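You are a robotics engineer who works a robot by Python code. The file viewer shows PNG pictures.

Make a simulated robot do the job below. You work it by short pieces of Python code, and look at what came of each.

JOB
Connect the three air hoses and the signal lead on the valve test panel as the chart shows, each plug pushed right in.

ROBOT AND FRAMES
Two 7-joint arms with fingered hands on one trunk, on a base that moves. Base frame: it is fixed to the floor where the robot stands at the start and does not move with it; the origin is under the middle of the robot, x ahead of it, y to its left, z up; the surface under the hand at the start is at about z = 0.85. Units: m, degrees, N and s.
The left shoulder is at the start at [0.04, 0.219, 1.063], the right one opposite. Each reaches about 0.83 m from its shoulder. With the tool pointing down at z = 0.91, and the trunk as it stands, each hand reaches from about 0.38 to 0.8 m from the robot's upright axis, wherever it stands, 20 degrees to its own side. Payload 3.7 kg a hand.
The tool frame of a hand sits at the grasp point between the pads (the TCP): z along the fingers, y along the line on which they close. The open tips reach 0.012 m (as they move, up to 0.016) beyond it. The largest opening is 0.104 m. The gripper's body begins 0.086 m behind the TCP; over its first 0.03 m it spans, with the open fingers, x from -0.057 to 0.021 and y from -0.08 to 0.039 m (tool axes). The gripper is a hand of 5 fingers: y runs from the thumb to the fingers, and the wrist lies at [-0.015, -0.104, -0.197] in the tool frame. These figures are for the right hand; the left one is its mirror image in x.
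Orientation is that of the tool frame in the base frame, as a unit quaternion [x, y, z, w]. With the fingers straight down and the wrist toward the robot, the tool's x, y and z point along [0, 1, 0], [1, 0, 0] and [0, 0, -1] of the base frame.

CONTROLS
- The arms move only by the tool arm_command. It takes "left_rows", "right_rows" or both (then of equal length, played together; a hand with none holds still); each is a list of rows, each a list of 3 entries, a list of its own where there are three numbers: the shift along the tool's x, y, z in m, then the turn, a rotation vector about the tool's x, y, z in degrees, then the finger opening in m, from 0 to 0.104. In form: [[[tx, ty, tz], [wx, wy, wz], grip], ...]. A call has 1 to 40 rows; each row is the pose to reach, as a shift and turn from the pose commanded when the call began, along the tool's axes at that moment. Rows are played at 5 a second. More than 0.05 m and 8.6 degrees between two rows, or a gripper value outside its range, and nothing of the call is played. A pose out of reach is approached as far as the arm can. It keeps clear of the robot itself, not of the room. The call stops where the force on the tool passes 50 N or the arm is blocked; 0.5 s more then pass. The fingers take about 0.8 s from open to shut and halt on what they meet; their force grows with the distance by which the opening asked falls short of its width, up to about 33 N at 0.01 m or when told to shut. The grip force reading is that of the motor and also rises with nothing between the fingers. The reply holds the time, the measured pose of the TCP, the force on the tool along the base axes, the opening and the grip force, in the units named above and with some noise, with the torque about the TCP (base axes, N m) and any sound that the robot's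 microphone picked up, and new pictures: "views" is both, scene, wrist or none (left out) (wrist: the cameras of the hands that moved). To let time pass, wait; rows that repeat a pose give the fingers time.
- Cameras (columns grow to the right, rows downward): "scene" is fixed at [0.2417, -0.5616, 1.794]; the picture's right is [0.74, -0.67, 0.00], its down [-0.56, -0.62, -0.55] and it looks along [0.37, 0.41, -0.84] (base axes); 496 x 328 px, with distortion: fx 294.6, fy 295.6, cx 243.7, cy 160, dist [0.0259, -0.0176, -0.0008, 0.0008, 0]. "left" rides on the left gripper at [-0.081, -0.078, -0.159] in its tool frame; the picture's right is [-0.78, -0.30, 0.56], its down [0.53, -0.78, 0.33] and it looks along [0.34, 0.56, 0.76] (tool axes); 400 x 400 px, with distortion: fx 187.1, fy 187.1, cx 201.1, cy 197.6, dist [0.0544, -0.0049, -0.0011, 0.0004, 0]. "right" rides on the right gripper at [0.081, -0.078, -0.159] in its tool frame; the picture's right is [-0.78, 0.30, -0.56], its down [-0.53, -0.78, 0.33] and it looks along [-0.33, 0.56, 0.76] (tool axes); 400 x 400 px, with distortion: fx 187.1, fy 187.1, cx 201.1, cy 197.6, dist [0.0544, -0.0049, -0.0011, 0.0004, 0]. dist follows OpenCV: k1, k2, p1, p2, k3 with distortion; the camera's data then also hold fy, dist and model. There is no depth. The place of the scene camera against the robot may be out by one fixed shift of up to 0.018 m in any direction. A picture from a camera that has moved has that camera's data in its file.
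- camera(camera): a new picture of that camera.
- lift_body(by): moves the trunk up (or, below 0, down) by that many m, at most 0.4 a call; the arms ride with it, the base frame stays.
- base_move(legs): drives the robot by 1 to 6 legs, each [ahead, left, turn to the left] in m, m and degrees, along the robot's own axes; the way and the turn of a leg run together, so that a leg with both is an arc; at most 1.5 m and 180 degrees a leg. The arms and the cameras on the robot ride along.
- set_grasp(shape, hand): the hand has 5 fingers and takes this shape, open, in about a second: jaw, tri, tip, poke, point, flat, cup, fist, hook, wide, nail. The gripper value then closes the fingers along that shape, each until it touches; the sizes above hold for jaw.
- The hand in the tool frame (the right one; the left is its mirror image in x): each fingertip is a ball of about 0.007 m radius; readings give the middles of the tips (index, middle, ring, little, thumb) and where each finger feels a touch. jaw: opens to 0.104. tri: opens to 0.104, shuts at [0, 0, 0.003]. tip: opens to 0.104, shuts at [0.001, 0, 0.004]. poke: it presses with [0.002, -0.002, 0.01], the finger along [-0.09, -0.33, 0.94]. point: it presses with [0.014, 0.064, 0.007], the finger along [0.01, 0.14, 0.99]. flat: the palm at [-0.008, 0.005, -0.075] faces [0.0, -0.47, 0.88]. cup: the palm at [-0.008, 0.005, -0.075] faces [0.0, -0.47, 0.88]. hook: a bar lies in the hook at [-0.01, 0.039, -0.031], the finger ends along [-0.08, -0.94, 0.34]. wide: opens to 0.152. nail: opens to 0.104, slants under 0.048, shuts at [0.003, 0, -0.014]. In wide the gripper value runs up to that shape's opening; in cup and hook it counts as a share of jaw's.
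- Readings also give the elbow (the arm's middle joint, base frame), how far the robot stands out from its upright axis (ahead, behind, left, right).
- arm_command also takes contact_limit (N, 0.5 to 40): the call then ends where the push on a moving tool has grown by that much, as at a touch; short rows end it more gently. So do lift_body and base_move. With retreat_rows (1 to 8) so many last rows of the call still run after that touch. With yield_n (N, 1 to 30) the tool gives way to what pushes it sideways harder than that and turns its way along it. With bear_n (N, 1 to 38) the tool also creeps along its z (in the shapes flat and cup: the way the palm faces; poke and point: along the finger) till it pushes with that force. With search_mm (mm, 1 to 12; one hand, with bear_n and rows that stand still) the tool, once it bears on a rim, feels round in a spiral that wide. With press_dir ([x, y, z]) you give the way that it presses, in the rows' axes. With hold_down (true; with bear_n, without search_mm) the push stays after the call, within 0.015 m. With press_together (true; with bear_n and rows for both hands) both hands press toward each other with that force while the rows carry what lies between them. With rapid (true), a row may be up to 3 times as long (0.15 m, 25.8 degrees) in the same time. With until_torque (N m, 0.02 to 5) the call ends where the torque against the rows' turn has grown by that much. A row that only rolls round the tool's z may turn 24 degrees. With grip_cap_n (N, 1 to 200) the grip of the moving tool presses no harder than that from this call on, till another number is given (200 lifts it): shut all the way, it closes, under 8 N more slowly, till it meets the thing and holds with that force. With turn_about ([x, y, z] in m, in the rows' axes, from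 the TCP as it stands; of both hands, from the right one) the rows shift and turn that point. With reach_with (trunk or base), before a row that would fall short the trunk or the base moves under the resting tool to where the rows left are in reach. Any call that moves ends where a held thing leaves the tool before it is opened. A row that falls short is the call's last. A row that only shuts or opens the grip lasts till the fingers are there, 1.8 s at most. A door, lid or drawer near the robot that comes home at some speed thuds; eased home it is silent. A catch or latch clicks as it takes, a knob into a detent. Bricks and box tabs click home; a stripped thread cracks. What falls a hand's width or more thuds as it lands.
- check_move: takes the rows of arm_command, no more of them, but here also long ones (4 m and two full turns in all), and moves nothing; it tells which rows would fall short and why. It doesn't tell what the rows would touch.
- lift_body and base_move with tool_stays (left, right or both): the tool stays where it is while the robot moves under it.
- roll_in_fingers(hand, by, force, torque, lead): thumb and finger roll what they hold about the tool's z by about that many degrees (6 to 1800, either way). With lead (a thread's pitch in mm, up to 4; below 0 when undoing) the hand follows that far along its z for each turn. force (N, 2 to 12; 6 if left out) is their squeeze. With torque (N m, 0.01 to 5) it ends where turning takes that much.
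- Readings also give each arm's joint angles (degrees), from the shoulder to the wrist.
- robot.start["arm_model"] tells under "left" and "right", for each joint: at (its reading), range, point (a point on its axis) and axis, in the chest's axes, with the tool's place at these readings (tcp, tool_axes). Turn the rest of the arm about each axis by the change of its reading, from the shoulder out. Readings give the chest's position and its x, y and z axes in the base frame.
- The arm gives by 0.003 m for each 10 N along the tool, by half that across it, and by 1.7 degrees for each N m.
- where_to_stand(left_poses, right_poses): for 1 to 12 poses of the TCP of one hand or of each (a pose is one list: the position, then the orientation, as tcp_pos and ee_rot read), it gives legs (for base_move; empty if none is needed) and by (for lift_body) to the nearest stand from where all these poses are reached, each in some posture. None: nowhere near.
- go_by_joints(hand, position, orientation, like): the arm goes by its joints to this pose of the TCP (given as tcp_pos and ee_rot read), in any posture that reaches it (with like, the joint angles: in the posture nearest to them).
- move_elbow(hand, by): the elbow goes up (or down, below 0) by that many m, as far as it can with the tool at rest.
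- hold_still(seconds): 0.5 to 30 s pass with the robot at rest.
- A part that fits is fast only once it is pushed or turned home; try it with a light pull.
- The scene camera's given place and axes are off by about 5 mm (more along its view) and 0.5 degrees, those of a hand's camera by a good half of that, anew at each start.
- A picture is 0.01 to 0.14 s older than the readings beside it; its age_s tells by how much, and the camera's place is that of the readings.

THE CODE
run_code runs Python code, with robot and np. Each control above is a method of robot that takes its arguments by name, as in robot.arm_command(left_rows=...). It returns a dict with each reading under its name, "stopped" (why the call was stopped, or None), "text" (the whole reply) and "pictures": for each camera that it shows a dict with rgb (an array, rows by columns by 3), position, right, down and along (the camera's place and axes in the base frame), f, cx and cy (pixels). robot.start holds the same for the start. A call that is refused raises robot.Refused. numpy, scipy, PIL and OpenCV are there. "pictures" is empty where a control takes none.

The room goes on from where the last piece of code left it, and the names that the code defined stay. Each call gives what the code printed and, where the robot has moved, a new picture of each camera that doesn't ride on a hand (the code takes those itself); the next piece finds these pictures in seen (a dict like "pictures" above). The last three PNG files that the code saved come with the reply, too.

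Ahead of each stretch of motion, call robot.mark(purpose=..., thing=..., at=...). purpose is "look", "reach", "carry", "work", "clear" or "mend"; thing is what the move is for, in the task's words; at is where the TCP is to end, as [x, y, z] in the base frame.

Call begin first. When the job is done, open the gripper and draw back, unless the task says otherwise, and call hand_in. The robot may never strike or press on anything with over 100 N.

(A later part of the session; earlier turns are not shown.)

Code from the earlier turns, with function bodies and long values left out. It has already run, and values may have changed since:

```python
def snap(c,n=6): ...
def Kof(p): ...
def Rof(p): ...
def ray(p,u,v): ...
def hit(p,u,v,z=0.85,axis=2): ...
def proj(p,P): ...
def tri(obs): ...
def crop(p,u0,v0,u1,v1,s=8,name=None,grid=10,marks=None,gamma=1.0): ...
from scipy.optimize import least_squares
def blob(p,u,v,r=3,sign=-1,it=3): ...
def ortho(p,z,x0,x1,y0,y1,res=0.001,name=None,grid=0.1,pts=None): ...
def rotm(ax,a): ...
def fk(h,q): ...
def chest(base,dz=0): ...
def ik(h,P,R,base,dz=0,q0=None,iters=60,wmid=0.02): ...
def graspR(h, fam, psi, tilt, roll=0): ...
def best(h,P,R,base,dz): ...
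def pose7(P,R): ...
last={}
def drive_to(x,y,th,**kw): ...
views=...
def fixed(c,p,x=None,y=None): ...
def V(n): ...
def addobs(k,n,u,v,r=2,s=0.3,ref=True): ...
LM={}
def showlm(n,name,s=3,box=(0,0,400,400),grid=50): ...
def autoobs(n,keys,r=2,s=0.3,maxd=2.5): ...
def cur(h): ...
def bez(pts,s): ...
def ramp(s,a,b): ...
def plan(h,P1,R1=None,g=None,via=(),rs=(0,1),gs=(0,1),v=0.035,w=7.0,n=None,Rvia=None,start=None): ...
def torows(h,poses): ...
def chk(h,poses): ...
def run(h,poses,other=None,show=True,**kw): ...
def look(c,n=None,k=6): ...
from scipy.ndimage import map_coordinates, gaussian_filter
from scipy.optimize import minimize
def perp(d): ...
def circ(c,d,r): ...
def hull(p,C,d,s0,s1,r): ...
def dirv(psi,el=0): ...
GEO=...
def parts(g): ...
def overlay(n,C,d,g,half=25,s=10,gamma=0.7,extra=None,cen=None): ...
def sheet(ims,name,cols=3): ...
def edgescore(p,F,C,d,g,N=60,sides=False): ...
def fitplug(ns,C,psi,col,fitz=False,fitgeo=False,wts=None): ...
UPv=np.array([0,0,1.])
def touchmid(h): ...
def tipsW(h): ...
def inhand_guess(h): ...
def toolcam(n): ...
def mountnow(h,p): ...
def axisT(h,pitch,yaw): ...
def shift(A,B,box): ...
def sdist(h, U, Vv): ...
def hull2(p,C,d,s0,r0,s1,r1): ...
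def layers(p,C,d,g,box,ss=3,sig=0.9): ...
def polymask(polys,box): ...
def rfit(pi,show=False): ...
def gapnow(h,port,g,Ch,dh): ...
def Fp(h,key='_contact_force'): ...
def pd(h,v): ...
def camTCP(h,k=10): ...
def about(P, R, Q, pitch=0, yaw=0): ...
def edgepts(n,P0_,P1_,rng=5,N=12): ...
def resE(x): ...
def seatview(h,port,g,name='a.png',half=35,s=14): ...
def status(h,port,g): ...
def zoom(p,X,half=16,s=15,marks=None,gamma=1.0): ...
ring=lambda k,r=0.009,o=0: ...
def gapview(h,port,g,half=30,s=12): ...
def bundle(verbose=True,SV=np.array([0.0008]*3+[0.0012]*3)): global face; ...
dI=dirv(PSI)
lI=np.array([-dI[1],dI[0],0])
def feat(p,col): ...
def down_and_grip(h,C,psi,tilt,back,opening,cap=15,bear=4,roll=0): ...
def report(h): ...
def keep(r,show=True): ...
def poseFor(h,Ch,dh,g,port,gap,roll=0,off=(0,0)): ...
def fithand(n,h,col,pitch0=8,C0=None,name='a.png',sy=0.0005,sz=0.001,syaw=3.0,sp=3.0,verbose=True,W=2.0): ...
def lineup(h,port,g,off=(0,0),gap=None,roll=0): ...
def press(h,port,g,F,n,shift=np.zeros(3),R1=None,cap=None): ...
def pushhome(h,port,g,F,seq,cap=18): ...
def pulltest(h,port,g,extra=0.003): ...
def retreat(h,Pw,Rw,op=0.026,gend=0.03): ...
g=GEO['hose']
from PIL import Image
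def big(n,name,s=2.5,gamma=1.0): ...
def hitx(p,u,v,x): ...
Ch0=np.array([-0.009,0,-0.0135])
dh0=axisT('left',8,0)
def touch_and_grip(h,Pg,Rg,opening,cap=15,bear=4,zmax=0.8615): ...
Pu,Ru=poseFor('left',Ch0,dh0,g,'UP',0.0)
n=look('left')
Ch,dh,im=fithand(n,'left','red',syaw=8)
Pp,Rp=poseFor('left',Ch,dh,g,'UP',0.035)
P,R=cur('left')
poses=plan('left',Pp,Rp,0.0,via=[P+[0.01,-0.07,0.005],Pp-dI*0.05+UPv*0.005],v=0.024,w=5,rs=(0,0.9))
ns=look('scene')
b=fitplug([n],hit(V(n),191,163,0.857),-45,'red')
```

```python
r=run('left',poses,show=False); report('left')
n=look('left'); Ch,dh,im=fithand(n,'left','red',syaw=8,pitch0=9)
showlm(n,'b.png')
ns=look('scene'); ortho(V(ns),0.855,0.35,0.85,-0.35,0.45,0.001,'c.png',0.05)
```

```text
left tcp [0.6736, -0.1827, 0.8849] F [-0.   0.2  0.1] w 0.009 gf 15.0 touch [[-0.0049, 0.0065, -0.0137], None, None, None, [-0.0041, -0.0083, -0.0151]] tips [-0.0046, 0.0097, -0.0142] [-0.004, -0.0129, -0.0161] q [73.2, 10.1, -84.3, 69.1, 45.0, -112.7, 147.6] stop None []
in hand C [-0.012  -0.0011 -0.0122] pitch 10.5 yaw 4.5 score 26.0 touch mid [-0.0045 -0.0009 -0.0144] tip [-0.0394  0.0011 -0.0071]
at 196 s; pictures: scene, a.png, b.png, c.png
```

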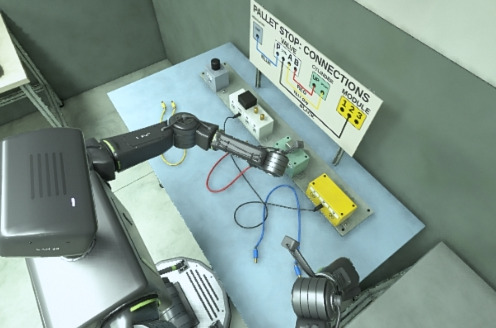

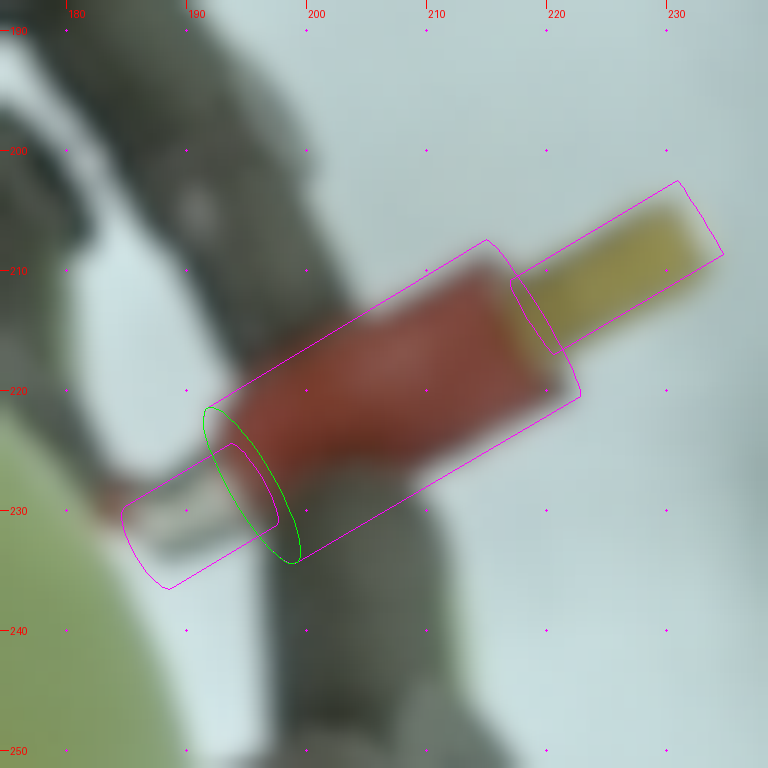

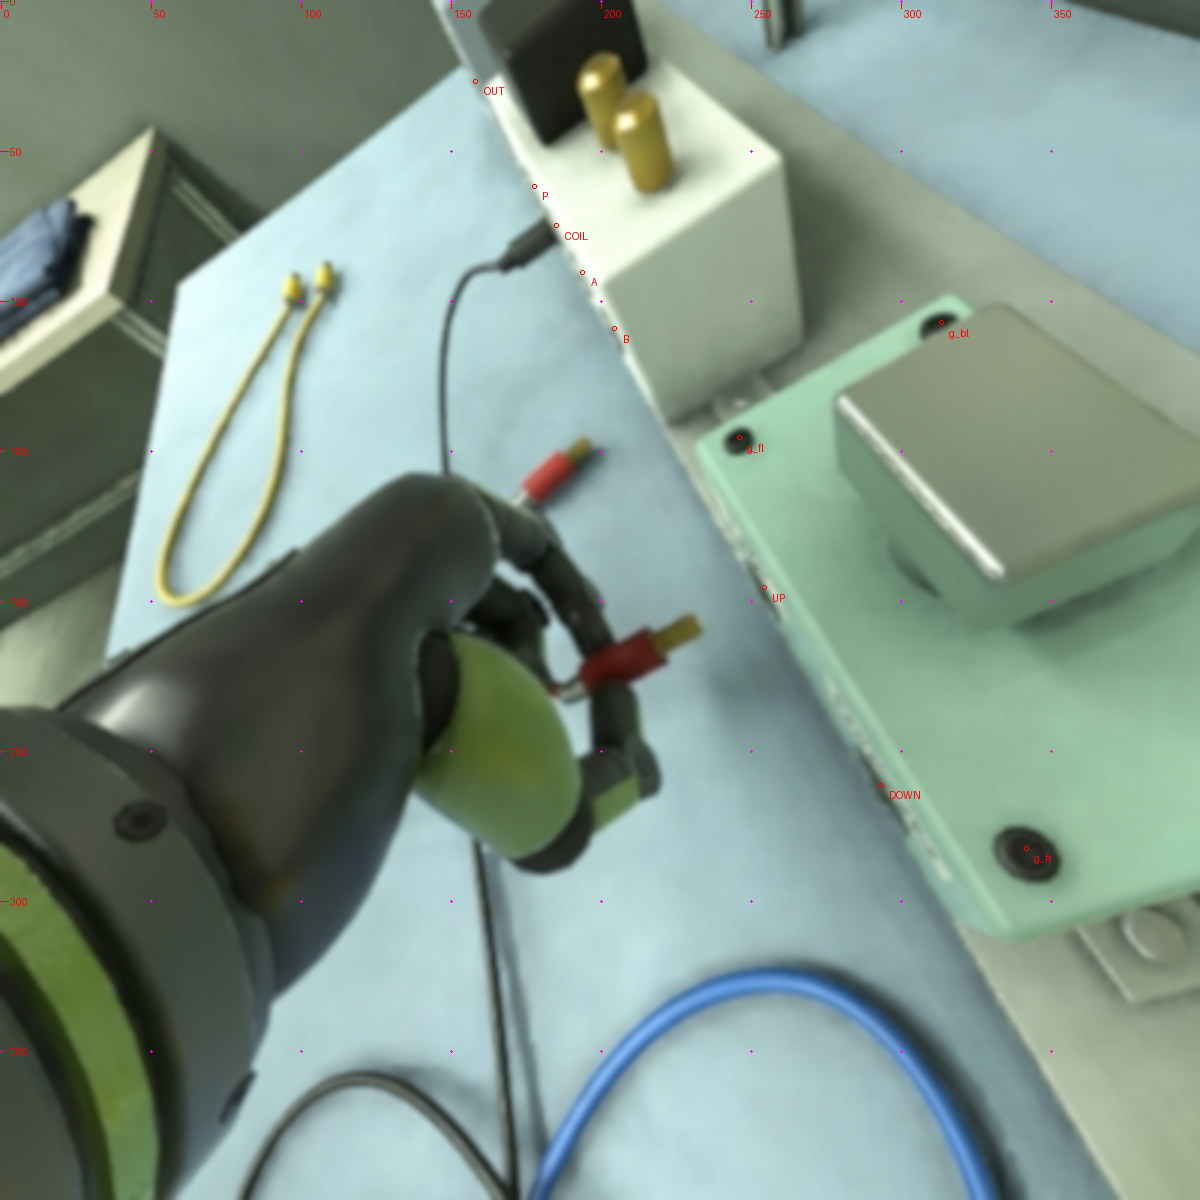

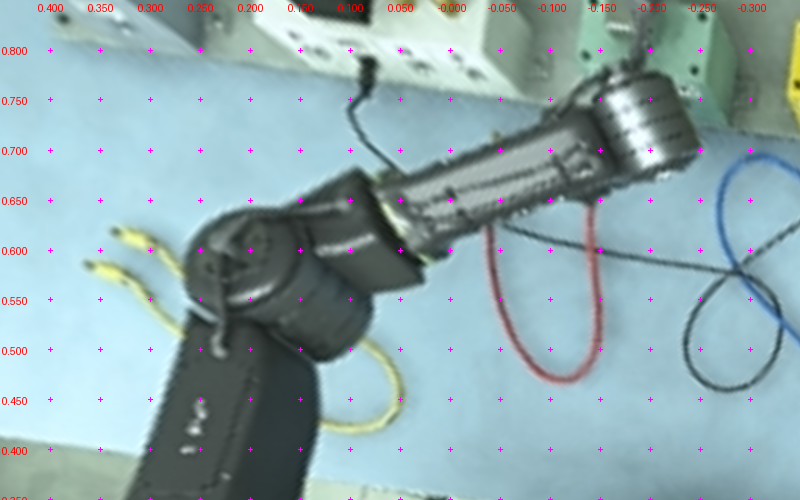

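```python
nr=look('right'); P,R=cur('left')
Cw=P+R@Ch; dw=R@dh; print(Cw,dw,proj(V(nr),Cw))
overlay(nr,Cw,dw,g,half=25,s=16,gamma=0.6,extra=[LM['UP'],LM['DOWN']]).save('a.png')
showlm(nr,'b.png')
```

```text
[ 0.6828 -0.1851  0.8992] [ 0.9983 -0.0582  0.01  ] [[-133.9163   29.9552]]
at 196 s; pictures: a.png, b.png
```

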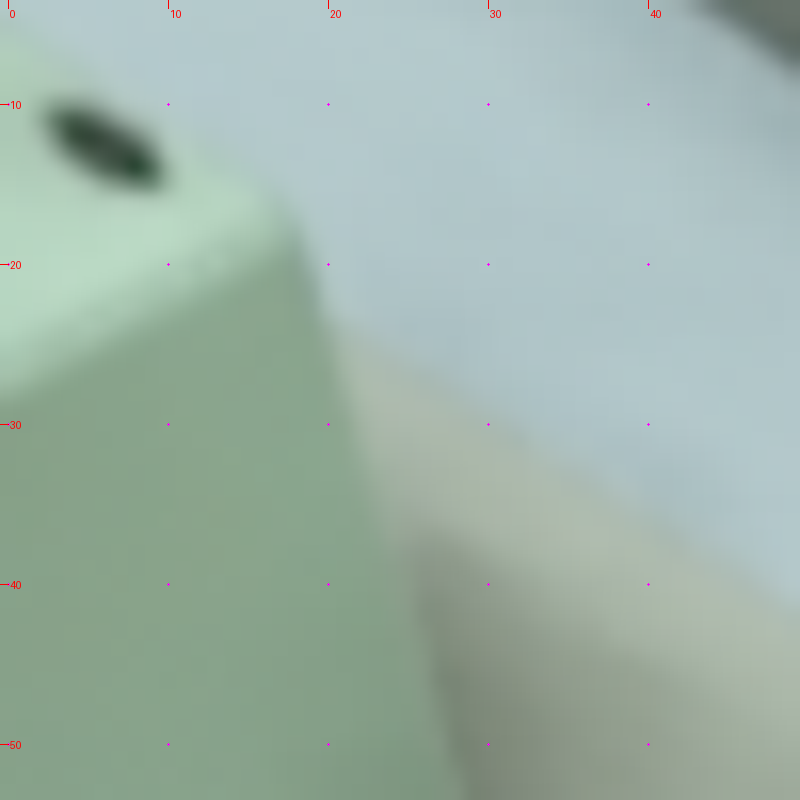

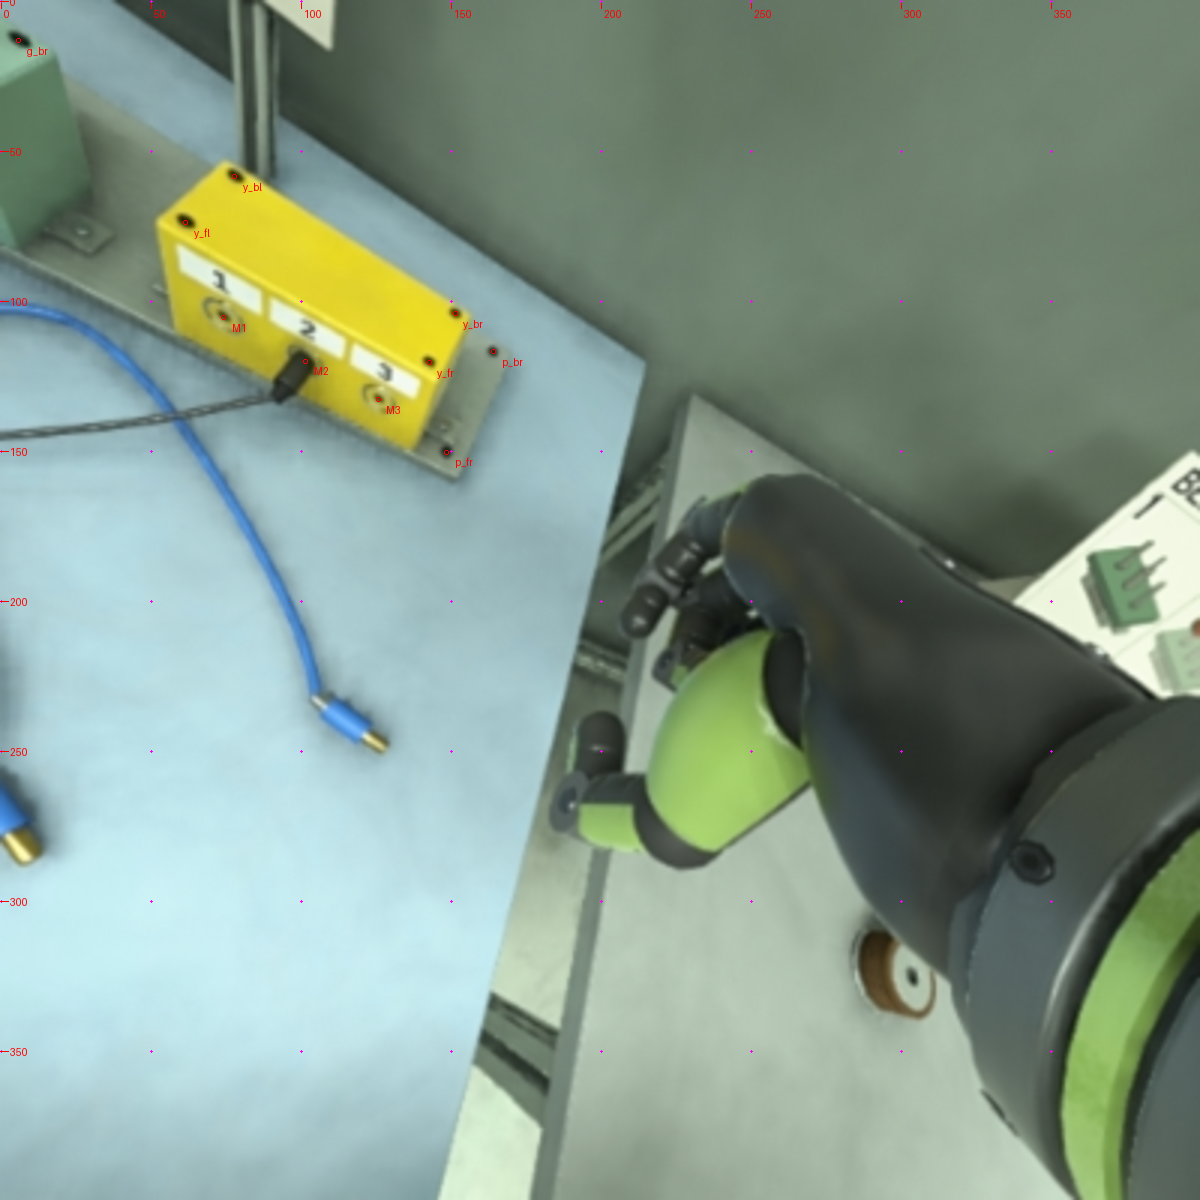

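```python
Pp,Rp=lineup('left','UP',g)
n=look('left'); Ch,dh,im=fithand(n,'left','red',syaw=8,pitch0=9,name=None)
print(gapnow('left','UP',g,Ch,dh))
P,R=cur('left')
overlay(n,P+R@Ch,R@dh,g,half=36,s=11,gamma=0.6,extra=[LM['UP']]).save('a.png')
showlm(n,'b.png')
```

```text
lined up: gap 18.4 mm, pin tip left -0.9 up -0.8
in hand C [-0.0121 -0.0013 -0.0126] pitch 10.3 yaw 4.7 score 23.4 touch mid [-0.0044 -0.0014 -0.0146] tip [-0.0396  0.001  -0.0076]
gap 18.3 mm, pin tip left -1.0 up -0.3
at 198 s; pictures: scene, a.png, b.png
```

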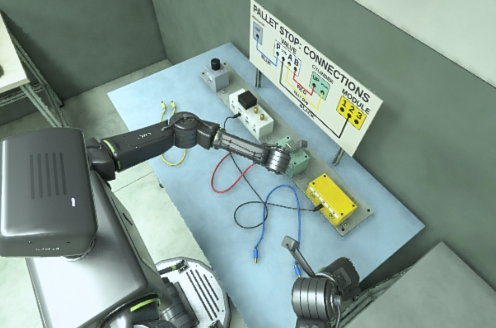

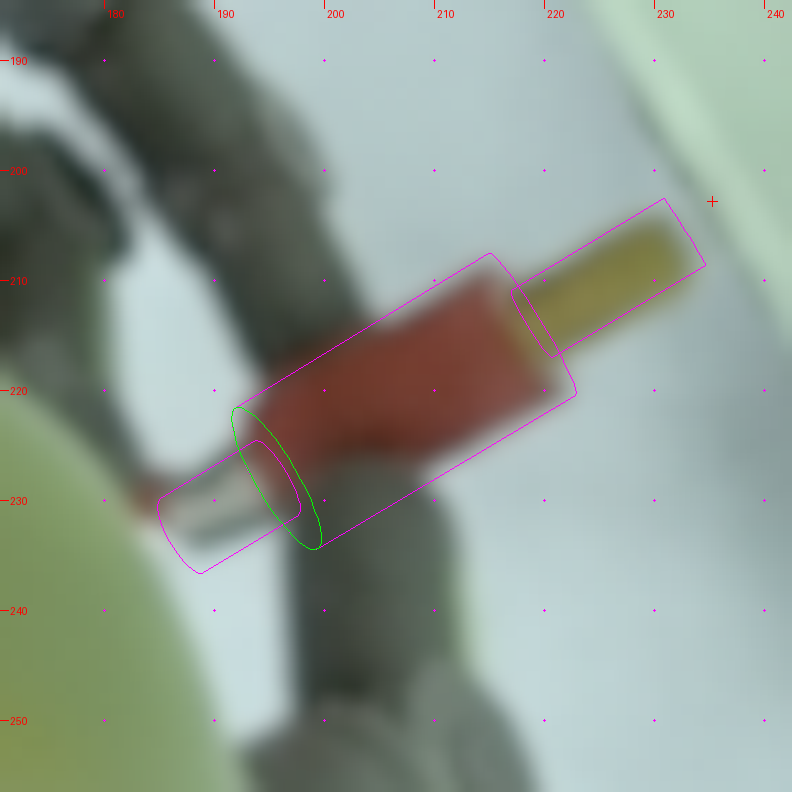

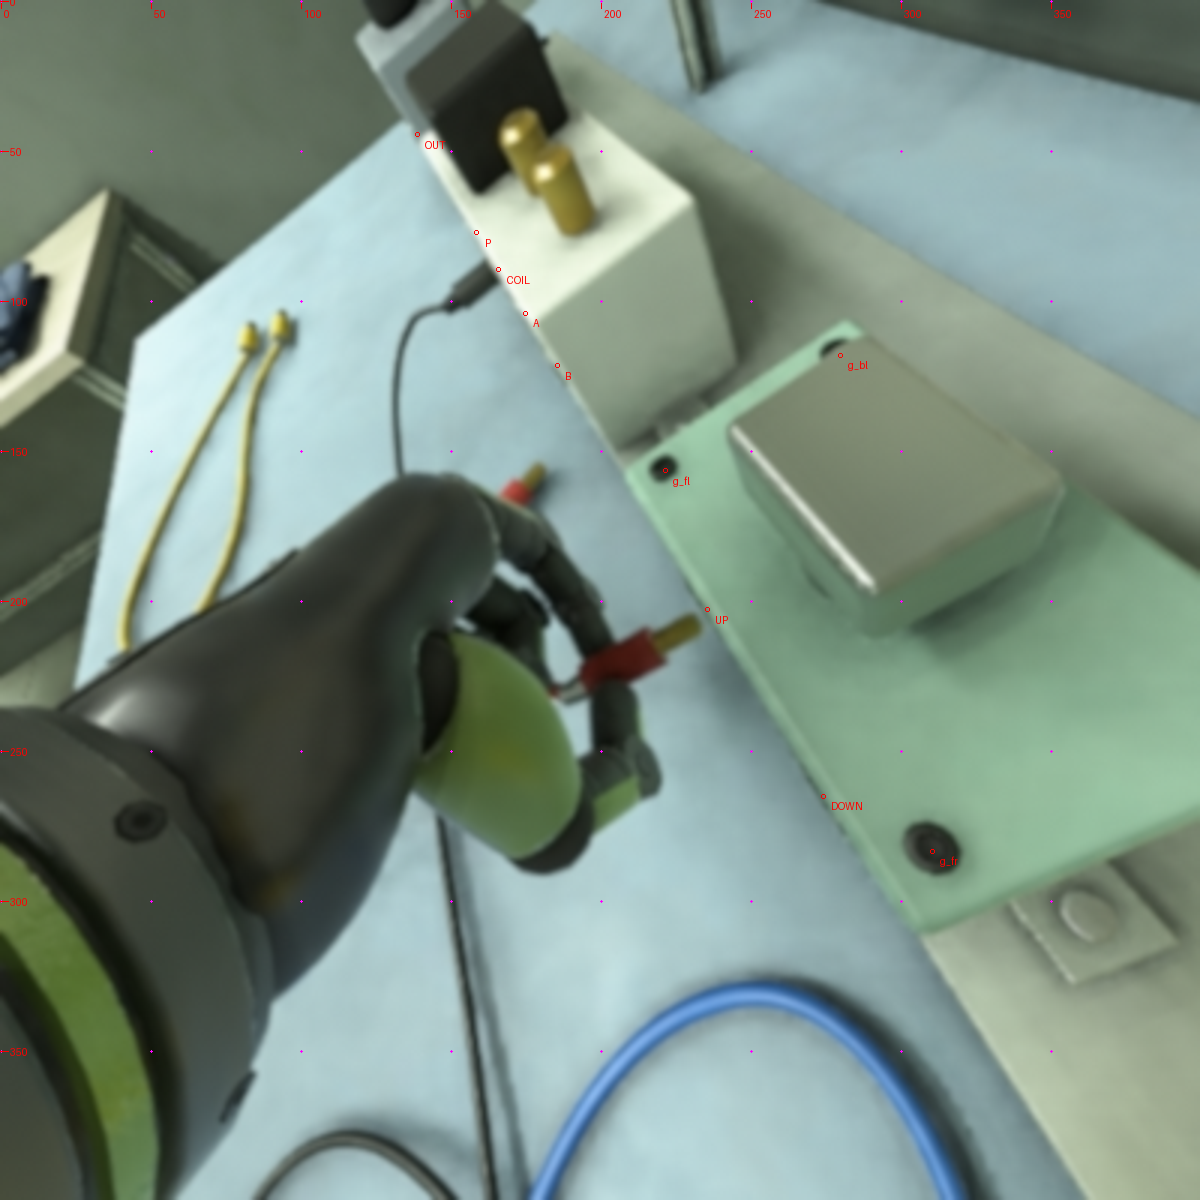

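```python
robot.mark(purpose='work',thing='red hose plug into cylinder UP',at=[float(x) for x in poseFor('left',Ch,dh,g,'UP',0)[0]])
s=press('left','UP',g,5,7,shift=lI*0.001+UPv*0.0002)
n=look('left'); P,R=cur('left')
overlay(n,P+R@Ch,R@dh,g,half=36,s=11,gamma=0.6,extra=[LM['UP']]).save('a.png')
```

```text
press 5 : gap 11.8 mm, pin tip left 0.8 up -1.1 mean [-2.7  0.8 -0.8] T [-0.03, -0.05, 0.02]
left tcp [0.6972, -0.185, 0.8835] F [-4.6  0.1 -1.2] w 0.0079 gf 15.3 touch [[-0.0041, 0.0059, -0.0144], None, None, None, [-0.004, -0.0083, -0.0133]] tips [-0.0043, 0.0099, -0.0139] [-0.0037, -0.0135, -0.0151] q [74.3, 8.9, -85.3, 64.0, 43.7, -108.0, 140.3] stop None []
at 200 s; pictures: scene, a.png
```

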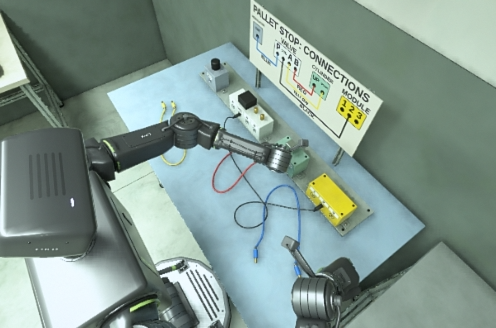

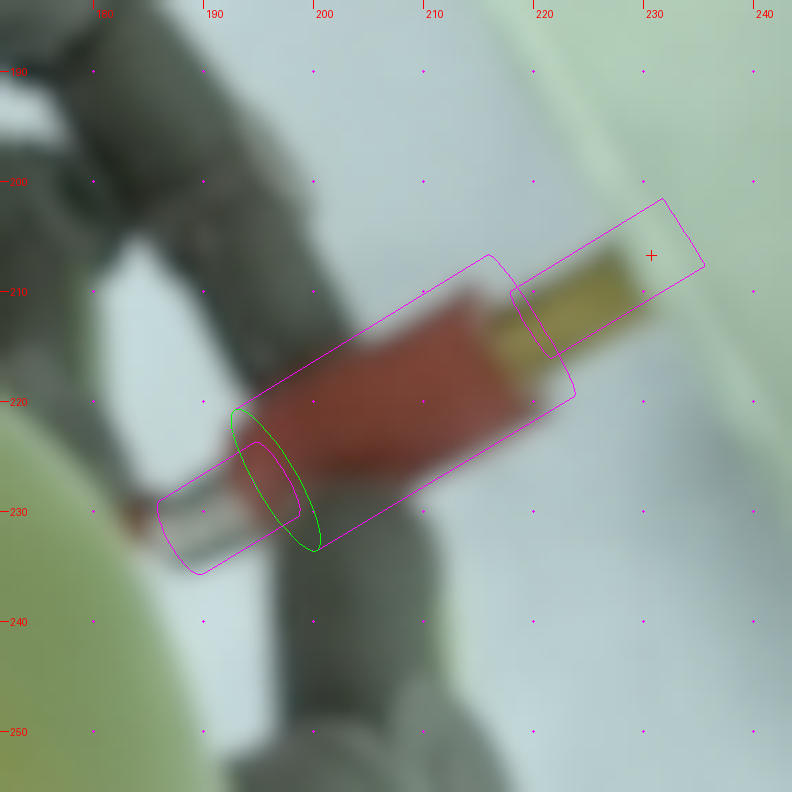

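```python
s=press('left','UP',g,5,6,shift=lI*0.0006-UPv*0.0015)
n=look('left'); C2,d2,im=fithand(n,'left','red',syaw=8,pitch0=9,name=None)
overlay(n,LM['UP']-dI*(g['L']/2+0.012),dI,g,half=36,s=11,gamma=0.6,extra=[LM['UP']]).save('a.png')
```

```text
press 5 : gap 12.8 mm, pin tip left 1.5 up -2.5 mean [-5.2  0.9 -0.3] T [-0.03, -0.1, 0.0]
left tcp [0.6963, -0.1841, 0.8821] F [-5.   1.  -0.3] w 0.0079 gf 15.1 touch [[-0.004, 0.0061, -0.0141], None, None, None, [-0.0036, -0.0087, -0.0144]] tips [-0.0043, 0.0099, -0.0139] [-0.0029, -0.013, -0.0149] q [74.2, 8.8, -85.4, 63.7, 43.5, -107.8, 140.3] stop None []
in hand C [-0.0108 -0.0014 -0.0122] pitch 9.5 yaw 5.2 score 23.8 touch mid [-0.0038 -0.0013 -0.0142] tip [-0.0383  0.0011 -0.0076]
at 201 s; pictures: scene, a.png
```

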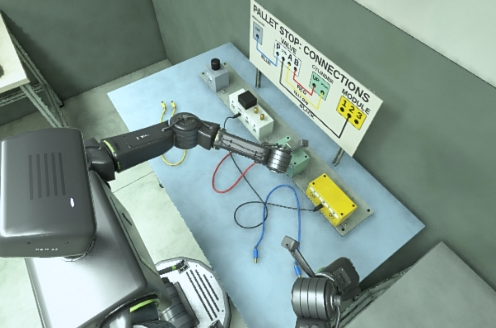

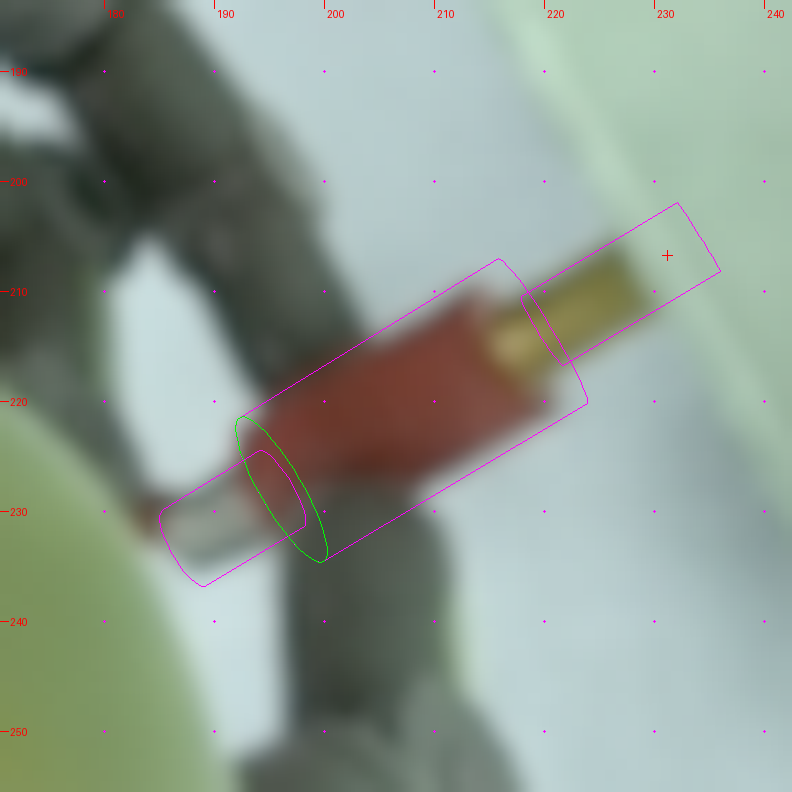

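```python
import cv2
def maskpart(p,C,d,s0,s1,r,box,ss=4):
    u0,v0,u1,v1=box; h=hull(p,C,d,s0,s1,r)
    m=np.zeros(((v1-v0)*ss,(u1-u0)*ss),np.uint8)
    cv2.fillConvexPoly(m,np.round(((h-[u0,v0]+0.5)*ss-0.5)*16).astype(np.int32),255,lineType=cv2.LINE_AA,shift=4)
    return m/255.
def rfit(p,C0,d0,g,free,box=None,blur=0.9,excl=None,verbose=True):
    # fit front part of the plug: layers body, pin, background with linear colour models
    u,v=proj(p,C0+d0*0.012)[0]; box=box or (int(u-22),int(v-18),int(u+22),int(v+18)); u0,v0,u1,v1=box
    I=p['rgb'][v0:v1,u0:u1].astype(float); ss=4
    yy,xx=np.mgrid[v0:v1,u0:u1]
    e1=np.cross(d0,C0-p['position']); e1/=np.linalg.norm(e1); e2=np.cross(d0,e1)
    def un(x):
        d=d0+e1*np.radians(x[3])+e2*np.radians(2*x[4]); d/=np.linalg.norm(d)
        return C0+(d0*x[0]+e1*x[1]+e2*x[2])*1e-3,d
    return un,I
# simple measurement: apparent lengths along the axis
def profile(p,C,d,s):
    q=proj(p,C[None]+d[None]*s[:,None]); return np.stack([map_coordinates(p['rgb'][...,k].astype(float),[q[:,1],q[:,0]],order=1) for k in range(3)],1)
names=[k for k in views if k[0]=='L'][-12:]; print(names)
ims=[]
for k in names:
    ims.append(crop(toolcam(k),178,195,242,243,6,None,grid=10,gamma=0.6))
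W,H=ims[0].size; im=Image.new('RGB',(W*3,H*4))
for i,a in enumerate(ims): im.paste(a,((i%3)*W,(i//3)*H))
im.save('a.png')
p=V(n)
for k in ['g_fl','g_fr']:
    u,v=proj(p,LM[k])[0]; print(k,(u,v),blob(p,u,v,6 if k=='g_fl' else 11))
showlm(n,'b.png')
```

```text
['L71', 'L82', 'L84', 'L86', 'L89', 'L90', 'L91', 'L92', 'L94', 'L97', 'L98', 'L99']
g_fl (np.float64(216.12920787328002), np.float64(160.06112213578396)) (np.float64(215.33554357307608), np.float64(159.17991413591113))
g_fr (np.float64(305.05463664033766), np.float64(293.5038805233621)) (np.float64(302.1906482989788), np.float64(291.5783863792995))
at 201 s; pictures: a.png, b.png
```

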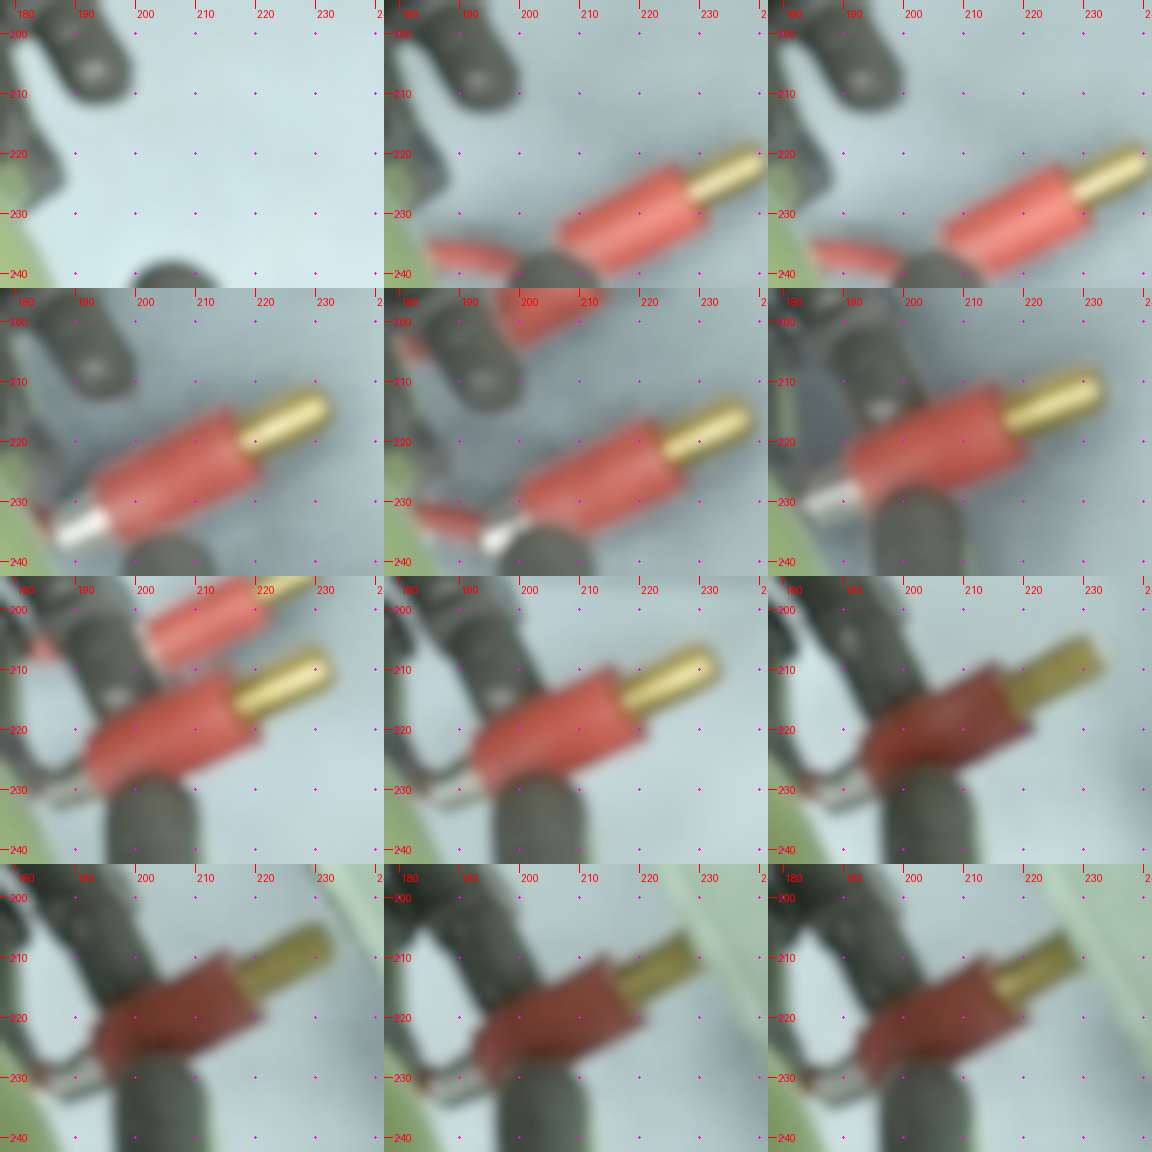

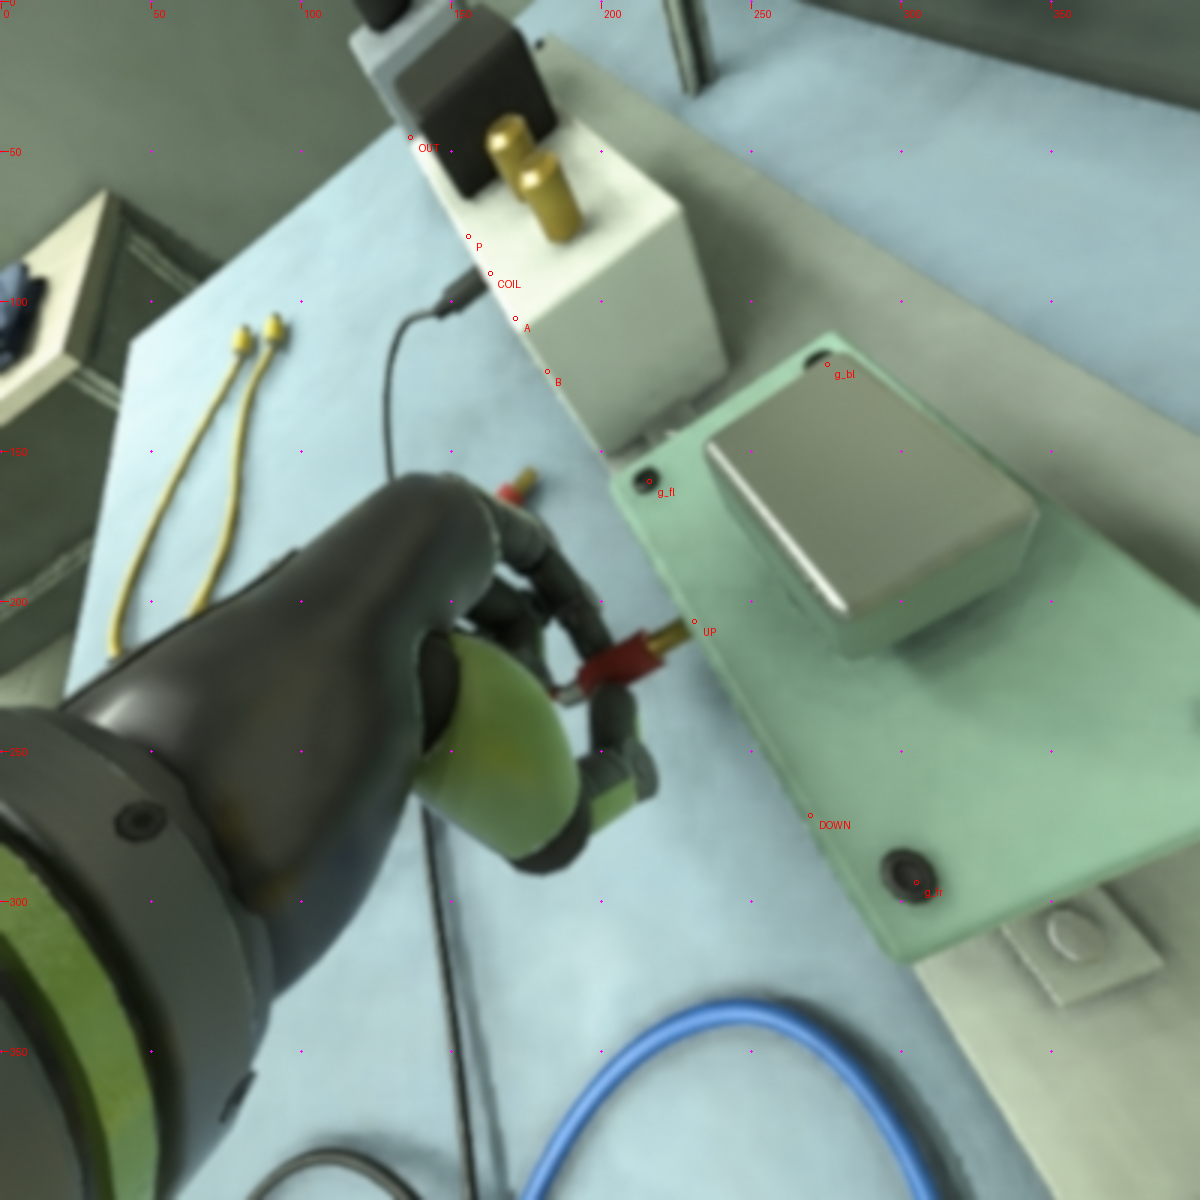

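```python
def fitpin(n,h,Ch,dh,g):
    # perpendicular offset of the pin's centre line from the model, in px, in tool camera
    p=toolcam(n); a=p['rgb'].astype(float); F=a[...,2]
    out=[]
    for s in [0.017,0.020,0.023,0.025]:
        q=proj(p,np.array([Ch+dh*s,Ch+dh*(s+0.001)])); t=(q[1]-q[0]); t/=np.linalg.norm(t); nr=np.array([t[1],-t[0]])
        k=np.linspace(-7,7,57); pts=q[0][None]+k[:,None]*nr[None]
        f=map_coordinates(F,[pts[:,1],pts[:,0]],order=1); bg=np.interp(k,[-6.5,6.5],[f[:5].mean(),f[-5:].mean()])
        w=np.clip((bg-f)/(bg-np.percentile(f,20)),0,1); out.append(((w*k).sum()/w.sum(),w.sum()*0.25))
    return np.array(out)
def relpose(n,keys,rad):
    # small shift of the camera that puts the landmarks where they are seen
    p=V(n); o=[]
    for k,r_ in zip(keys,rad):
        u,v=proj(p,LM[k])[0]; b=np.array(blob(p,u,v,r_)); b=np.array(blob(p,b[0],b[1],r_)); o.append(b)
    o=np.array(o)
    def f(x): return np.r_[((proj(p,np.array([LM[k] for k in keys])+x*1e-3)-o)/0.4).ravel(),x/1.0]
    x=least_squares(f,np.zeros(3)).x; return x*1e-3,f(x)[:-3]*0.4
from scipy.optimize import least_squares
P,R=cur('left')
run('left',[(P-dI*0.003+lI*0.0004,R,0.0),(P-dI*0.0055+lI*0.001+UPv*0.0012,R,0.0),(P-dI*0.0055+lI*0.001+UPv*0.0012,R,0.0)],show=False); report('left')
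n=look('left'); Ch,dh,im=fithand(n,'left','red',syaw=8,pitch0=9,name=None)
print(fitpin(n,'left',Ch,dh,g))
sh,res=relpose(n,['g_fl','g_fr'],[6,11]); print('world shift',sh,res)
def tipoff(n,Ch,dh,port,sh=np.zeros(3)):
    pt=toolcam(n); pw=V(n)
    Rt=np.array([pt['right'],pt['down'],pt['along']]); Rw=np.array([pw['right'],pw['down'],pw['along']])
    tip=np.array(pw['position'])+Rw.T@(Rt@(Ch+dh*(g['L']/2+g['pl'])-pt['position'])); d=Rw.T@(Rt@dh); t=tip-LM[port]-sh
    print('tip: ahead %.1f left %.1f up %.1f; axis yaw %.1f pitch up %.1f'%(t@dI*1e3,t@lI*1e3,t[2]*1e3,np.degrees(d@lI),np.degrees(d[2]))); return t,tip,d
t,tip,d=tipoff(n,Ch,dh,'UP',sh)
overlay(n,tip-d*0.028,d,g,half=36,s=11,gamma=0.6,extra=[LM['UP']+sh,LM['UP']+sh-dI*0.01]).save('a.png')
```

```text
left tcp [0.6927, -0.184, 0.8842] F [-0.3  0.2  0.7] w 0.0078 gf 14.7 touch [[-0.004, 0.006, -0.0147], None, None, None, [-0.0041, -0.0089, -0.0138]] tips [-0.0043, 0.0099, -0.0139] [-0.004, -0.0133, -0.0152] q [74.0, 9.8, -85.0, 66.2, 43.6, -108.9, 141.1] stop None []
in hand C [-0.0115 -0.0015 -0.012 ] pitch 10.0 yaw 5.5 score 25.0 touch mid [-0.004  -0.0014 -0.0142] tip [-0.039   0.0012 -0.0072]
[[-0.2992  7.8425]
 [-0.4287  7.7518]
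 [-0.4912  7.7602]
 [-0.5872  7.5392]]
world shift [0.0013 0.0002 0.0012] [ 0.081   0.1867 -0.0763 -0.0036]
tip: ahead -3.3 left 1.4 up -0.5; axis yaw 0.7 pitch up 0.3
at 202 s; pictures: scene, a.png
```

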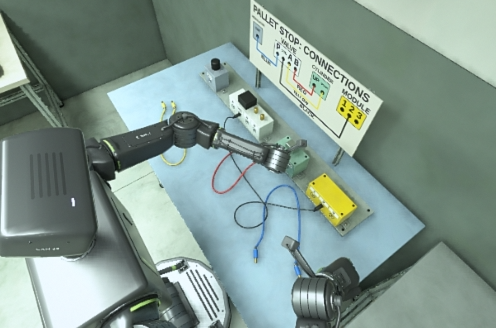

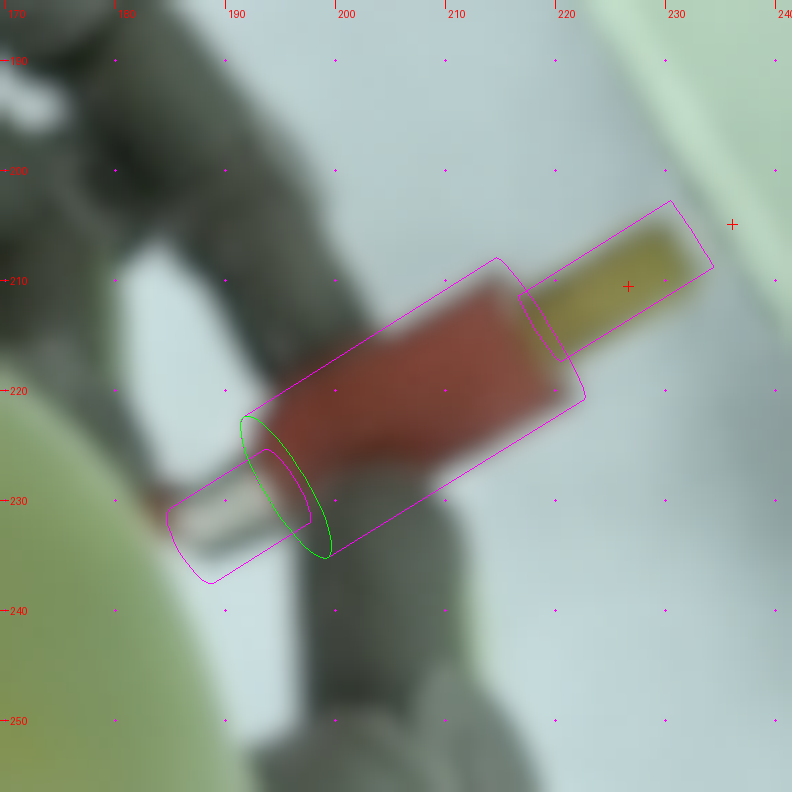

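```python
r=robot.camera(camera='left'); print(r.keys()); print(r['text'][:1500])
```

```text
dict_keys(['stopped', 'text', 'taken', 'pictures'])
taken
at 202 s; pictures: none, as the robot has not moved
```

```python
TT=[([-0.0049,0.0065,-0.0137],[-0.0041,-0.0083,-0.0151]),([-0.0041,0.0059,-0.0144],[-0.004,-0.0083,-0.0133]),([-0.004,0.0061,-0.0141],[-0.0036,-0.0087,-0.0144]),([-0.004,0.006,-0.0147],[-0.0041,-0.0089,-0.0138])]
for i in range(2):
    r=keep(robot.hold_still(seconds=0.5),False); t=r['left_touch']; TT.append((t[0],t[4])); print(t[0],t[4],r['left_ft_torque'],r['left_fingertips'][0],r['left_fingertips'][4])
a=np.mean([t[0] for t in TT],0); b=np.mean([t[1] for t in TT],0); print(a,b,'yaw',np.degrees((a-b)[0]/(a-b)[1]))
def fithand2(n,h,col,a,b,pitch0=4,sp=10,syaw=1.2,name='a.png',W=2.0,C0=None):
    g=GEO['black' if col=='black' else 'hose']; p=toolcam(n); F=gaussian_filter(feat(p,col),0.4); s=-1 if h=='left' else 1
    m=(a+b)/2; e=(a-b)/np.linalg.norm(a-b)
    if C0 is None: C0=m+[s*0.007,0,0]
    def un(x): return C0+x[:3]*1e-3,pitch0+2*x[3],x[4]
    def sc(x):
        C,pi,ya=un(x); return edgescore(p,F,C,axisT(h,pi,ya),g,N=100)
    def f(x):
        C,pi,ya=un(x); d=axisT(h,pi,ya); o=(m-C)-((m-C)@d)*d
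        return -sc(x)*W+0.5*((o[1]/0.0004)**2+(o[2]/0.0008)**2+(np.degrees(d@e)/syaw)**2+((pi-pitch0)/sp)**2)
    b_=min((minimize(f,x0,method='Nelder-Mead',options=dict(initial_simplex=np.vstack([x0,x0+np.eye(5)*1.0]),xatol=0.02,fatol=0.005,maxfev=600)) for x0 in [np.zeros(5),np.r_[2,0,0,0,0.],np.r_[-2,0,0,0,0.],np.r_[0,0,0,4,0.],np.r_[0,0,0,-4,0.]]),key=lambda s:s.fun)
    C,pi,ya=un(b_.x); d=axisT(h,pi,ya)
    print('in hand C',C,'pitch %.1f yaw %.1f'%(pi,ya),'score %.1f'%sc(b_.x),'tip',C+d*(g['L']/2+g['pl']))
    im=overlay(p,C,d,g,half=32,s=12,gamma=0.6)
    if name: im.save(name)
    return C,d,im
C2,d2,im=fithand2(n,'left','red',a,b); print(fitpin(n,'left',C2,d2,g)); tipoff(n,C2,d2,'UP',sh)
for k in ['L94','L97']: fithand2(k,'left','red',a,b,name=None)
fithand2('L90','left','red',np.array([-0.0043,0.0068,-0.0141]),np.array([-0.0019,-0.0084,-0.0151]),name=None)
for k in ['L91','L92']: fithand2(k,'left','red',np.array([-0.0039,0.0055,-0.0143]),np.array([-0.00365,-0.0076,-0.0153]),name=None)
```

```text
[-0.0034, 0.007, -0.0147] [-0.003, -0.0074, -0.0139] [0.0, -0.04, 0.0] [-0.0035, 0.0097, -0.0143] [-0.0031, -0.013, -0.0169]
[-0.0026, 0.0068, -0.0144] [-0.0032, -0.0079, -0.0139] [-0.01, -0.01, -0.02] [-0.0035, 0.0097, -0.0143] [-0.0031, -0.013, -0.0169]
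[-0.0038  0.0064 -0.0143] [-0.0037 -0.0083 -0.0141] yaw -0.6525715206501397
in hand C [-0.0119 -0.001  -0.012 ] pitch 9.4 yaw -0.1 score 24.0 tip [-0.0395 -0.001  -0.0074]
[[0.5522 7.7991]
 [0.7155 7.7232]
 [0.8196 7.7152]
 [0.7744 7.5127]]
tip: ahead -3.0 left -0.8 up -0.2; axis yaw -4.9 pitch up 0.8
in hand C [-0.0123 -0.0009 -0.0123] pitch 7.2 yaw 0.0 score 25.5 tip [-0.04   -0.0009 -0.0088]
in hand C [-0.0123 -0.001  -0.0124] pitch 6.8 yaw -0.1 score 23.2 tip [-0.0401 -0.001  -0.0091]
in hand C [-0.0124 -0.002  -0.0143] pitch 2.5 yaw -9.0 score 14.5 tip [-0.04   -0.0064 -0.0131]
in hand C [-0.0113 -0.0012 -0.0129] pitch 10.0 yaw -1.6 score 23.7 tip [-0.0388 -0.002  -0.008 ]
in hand C [-0.0117 -0.001  -0.0127] pitch 11.7 yaw -1.1 score 28.2 tip [-0.0391 -0.0016 -0.0071]
at 203 s; pictures: scene, a.png
```

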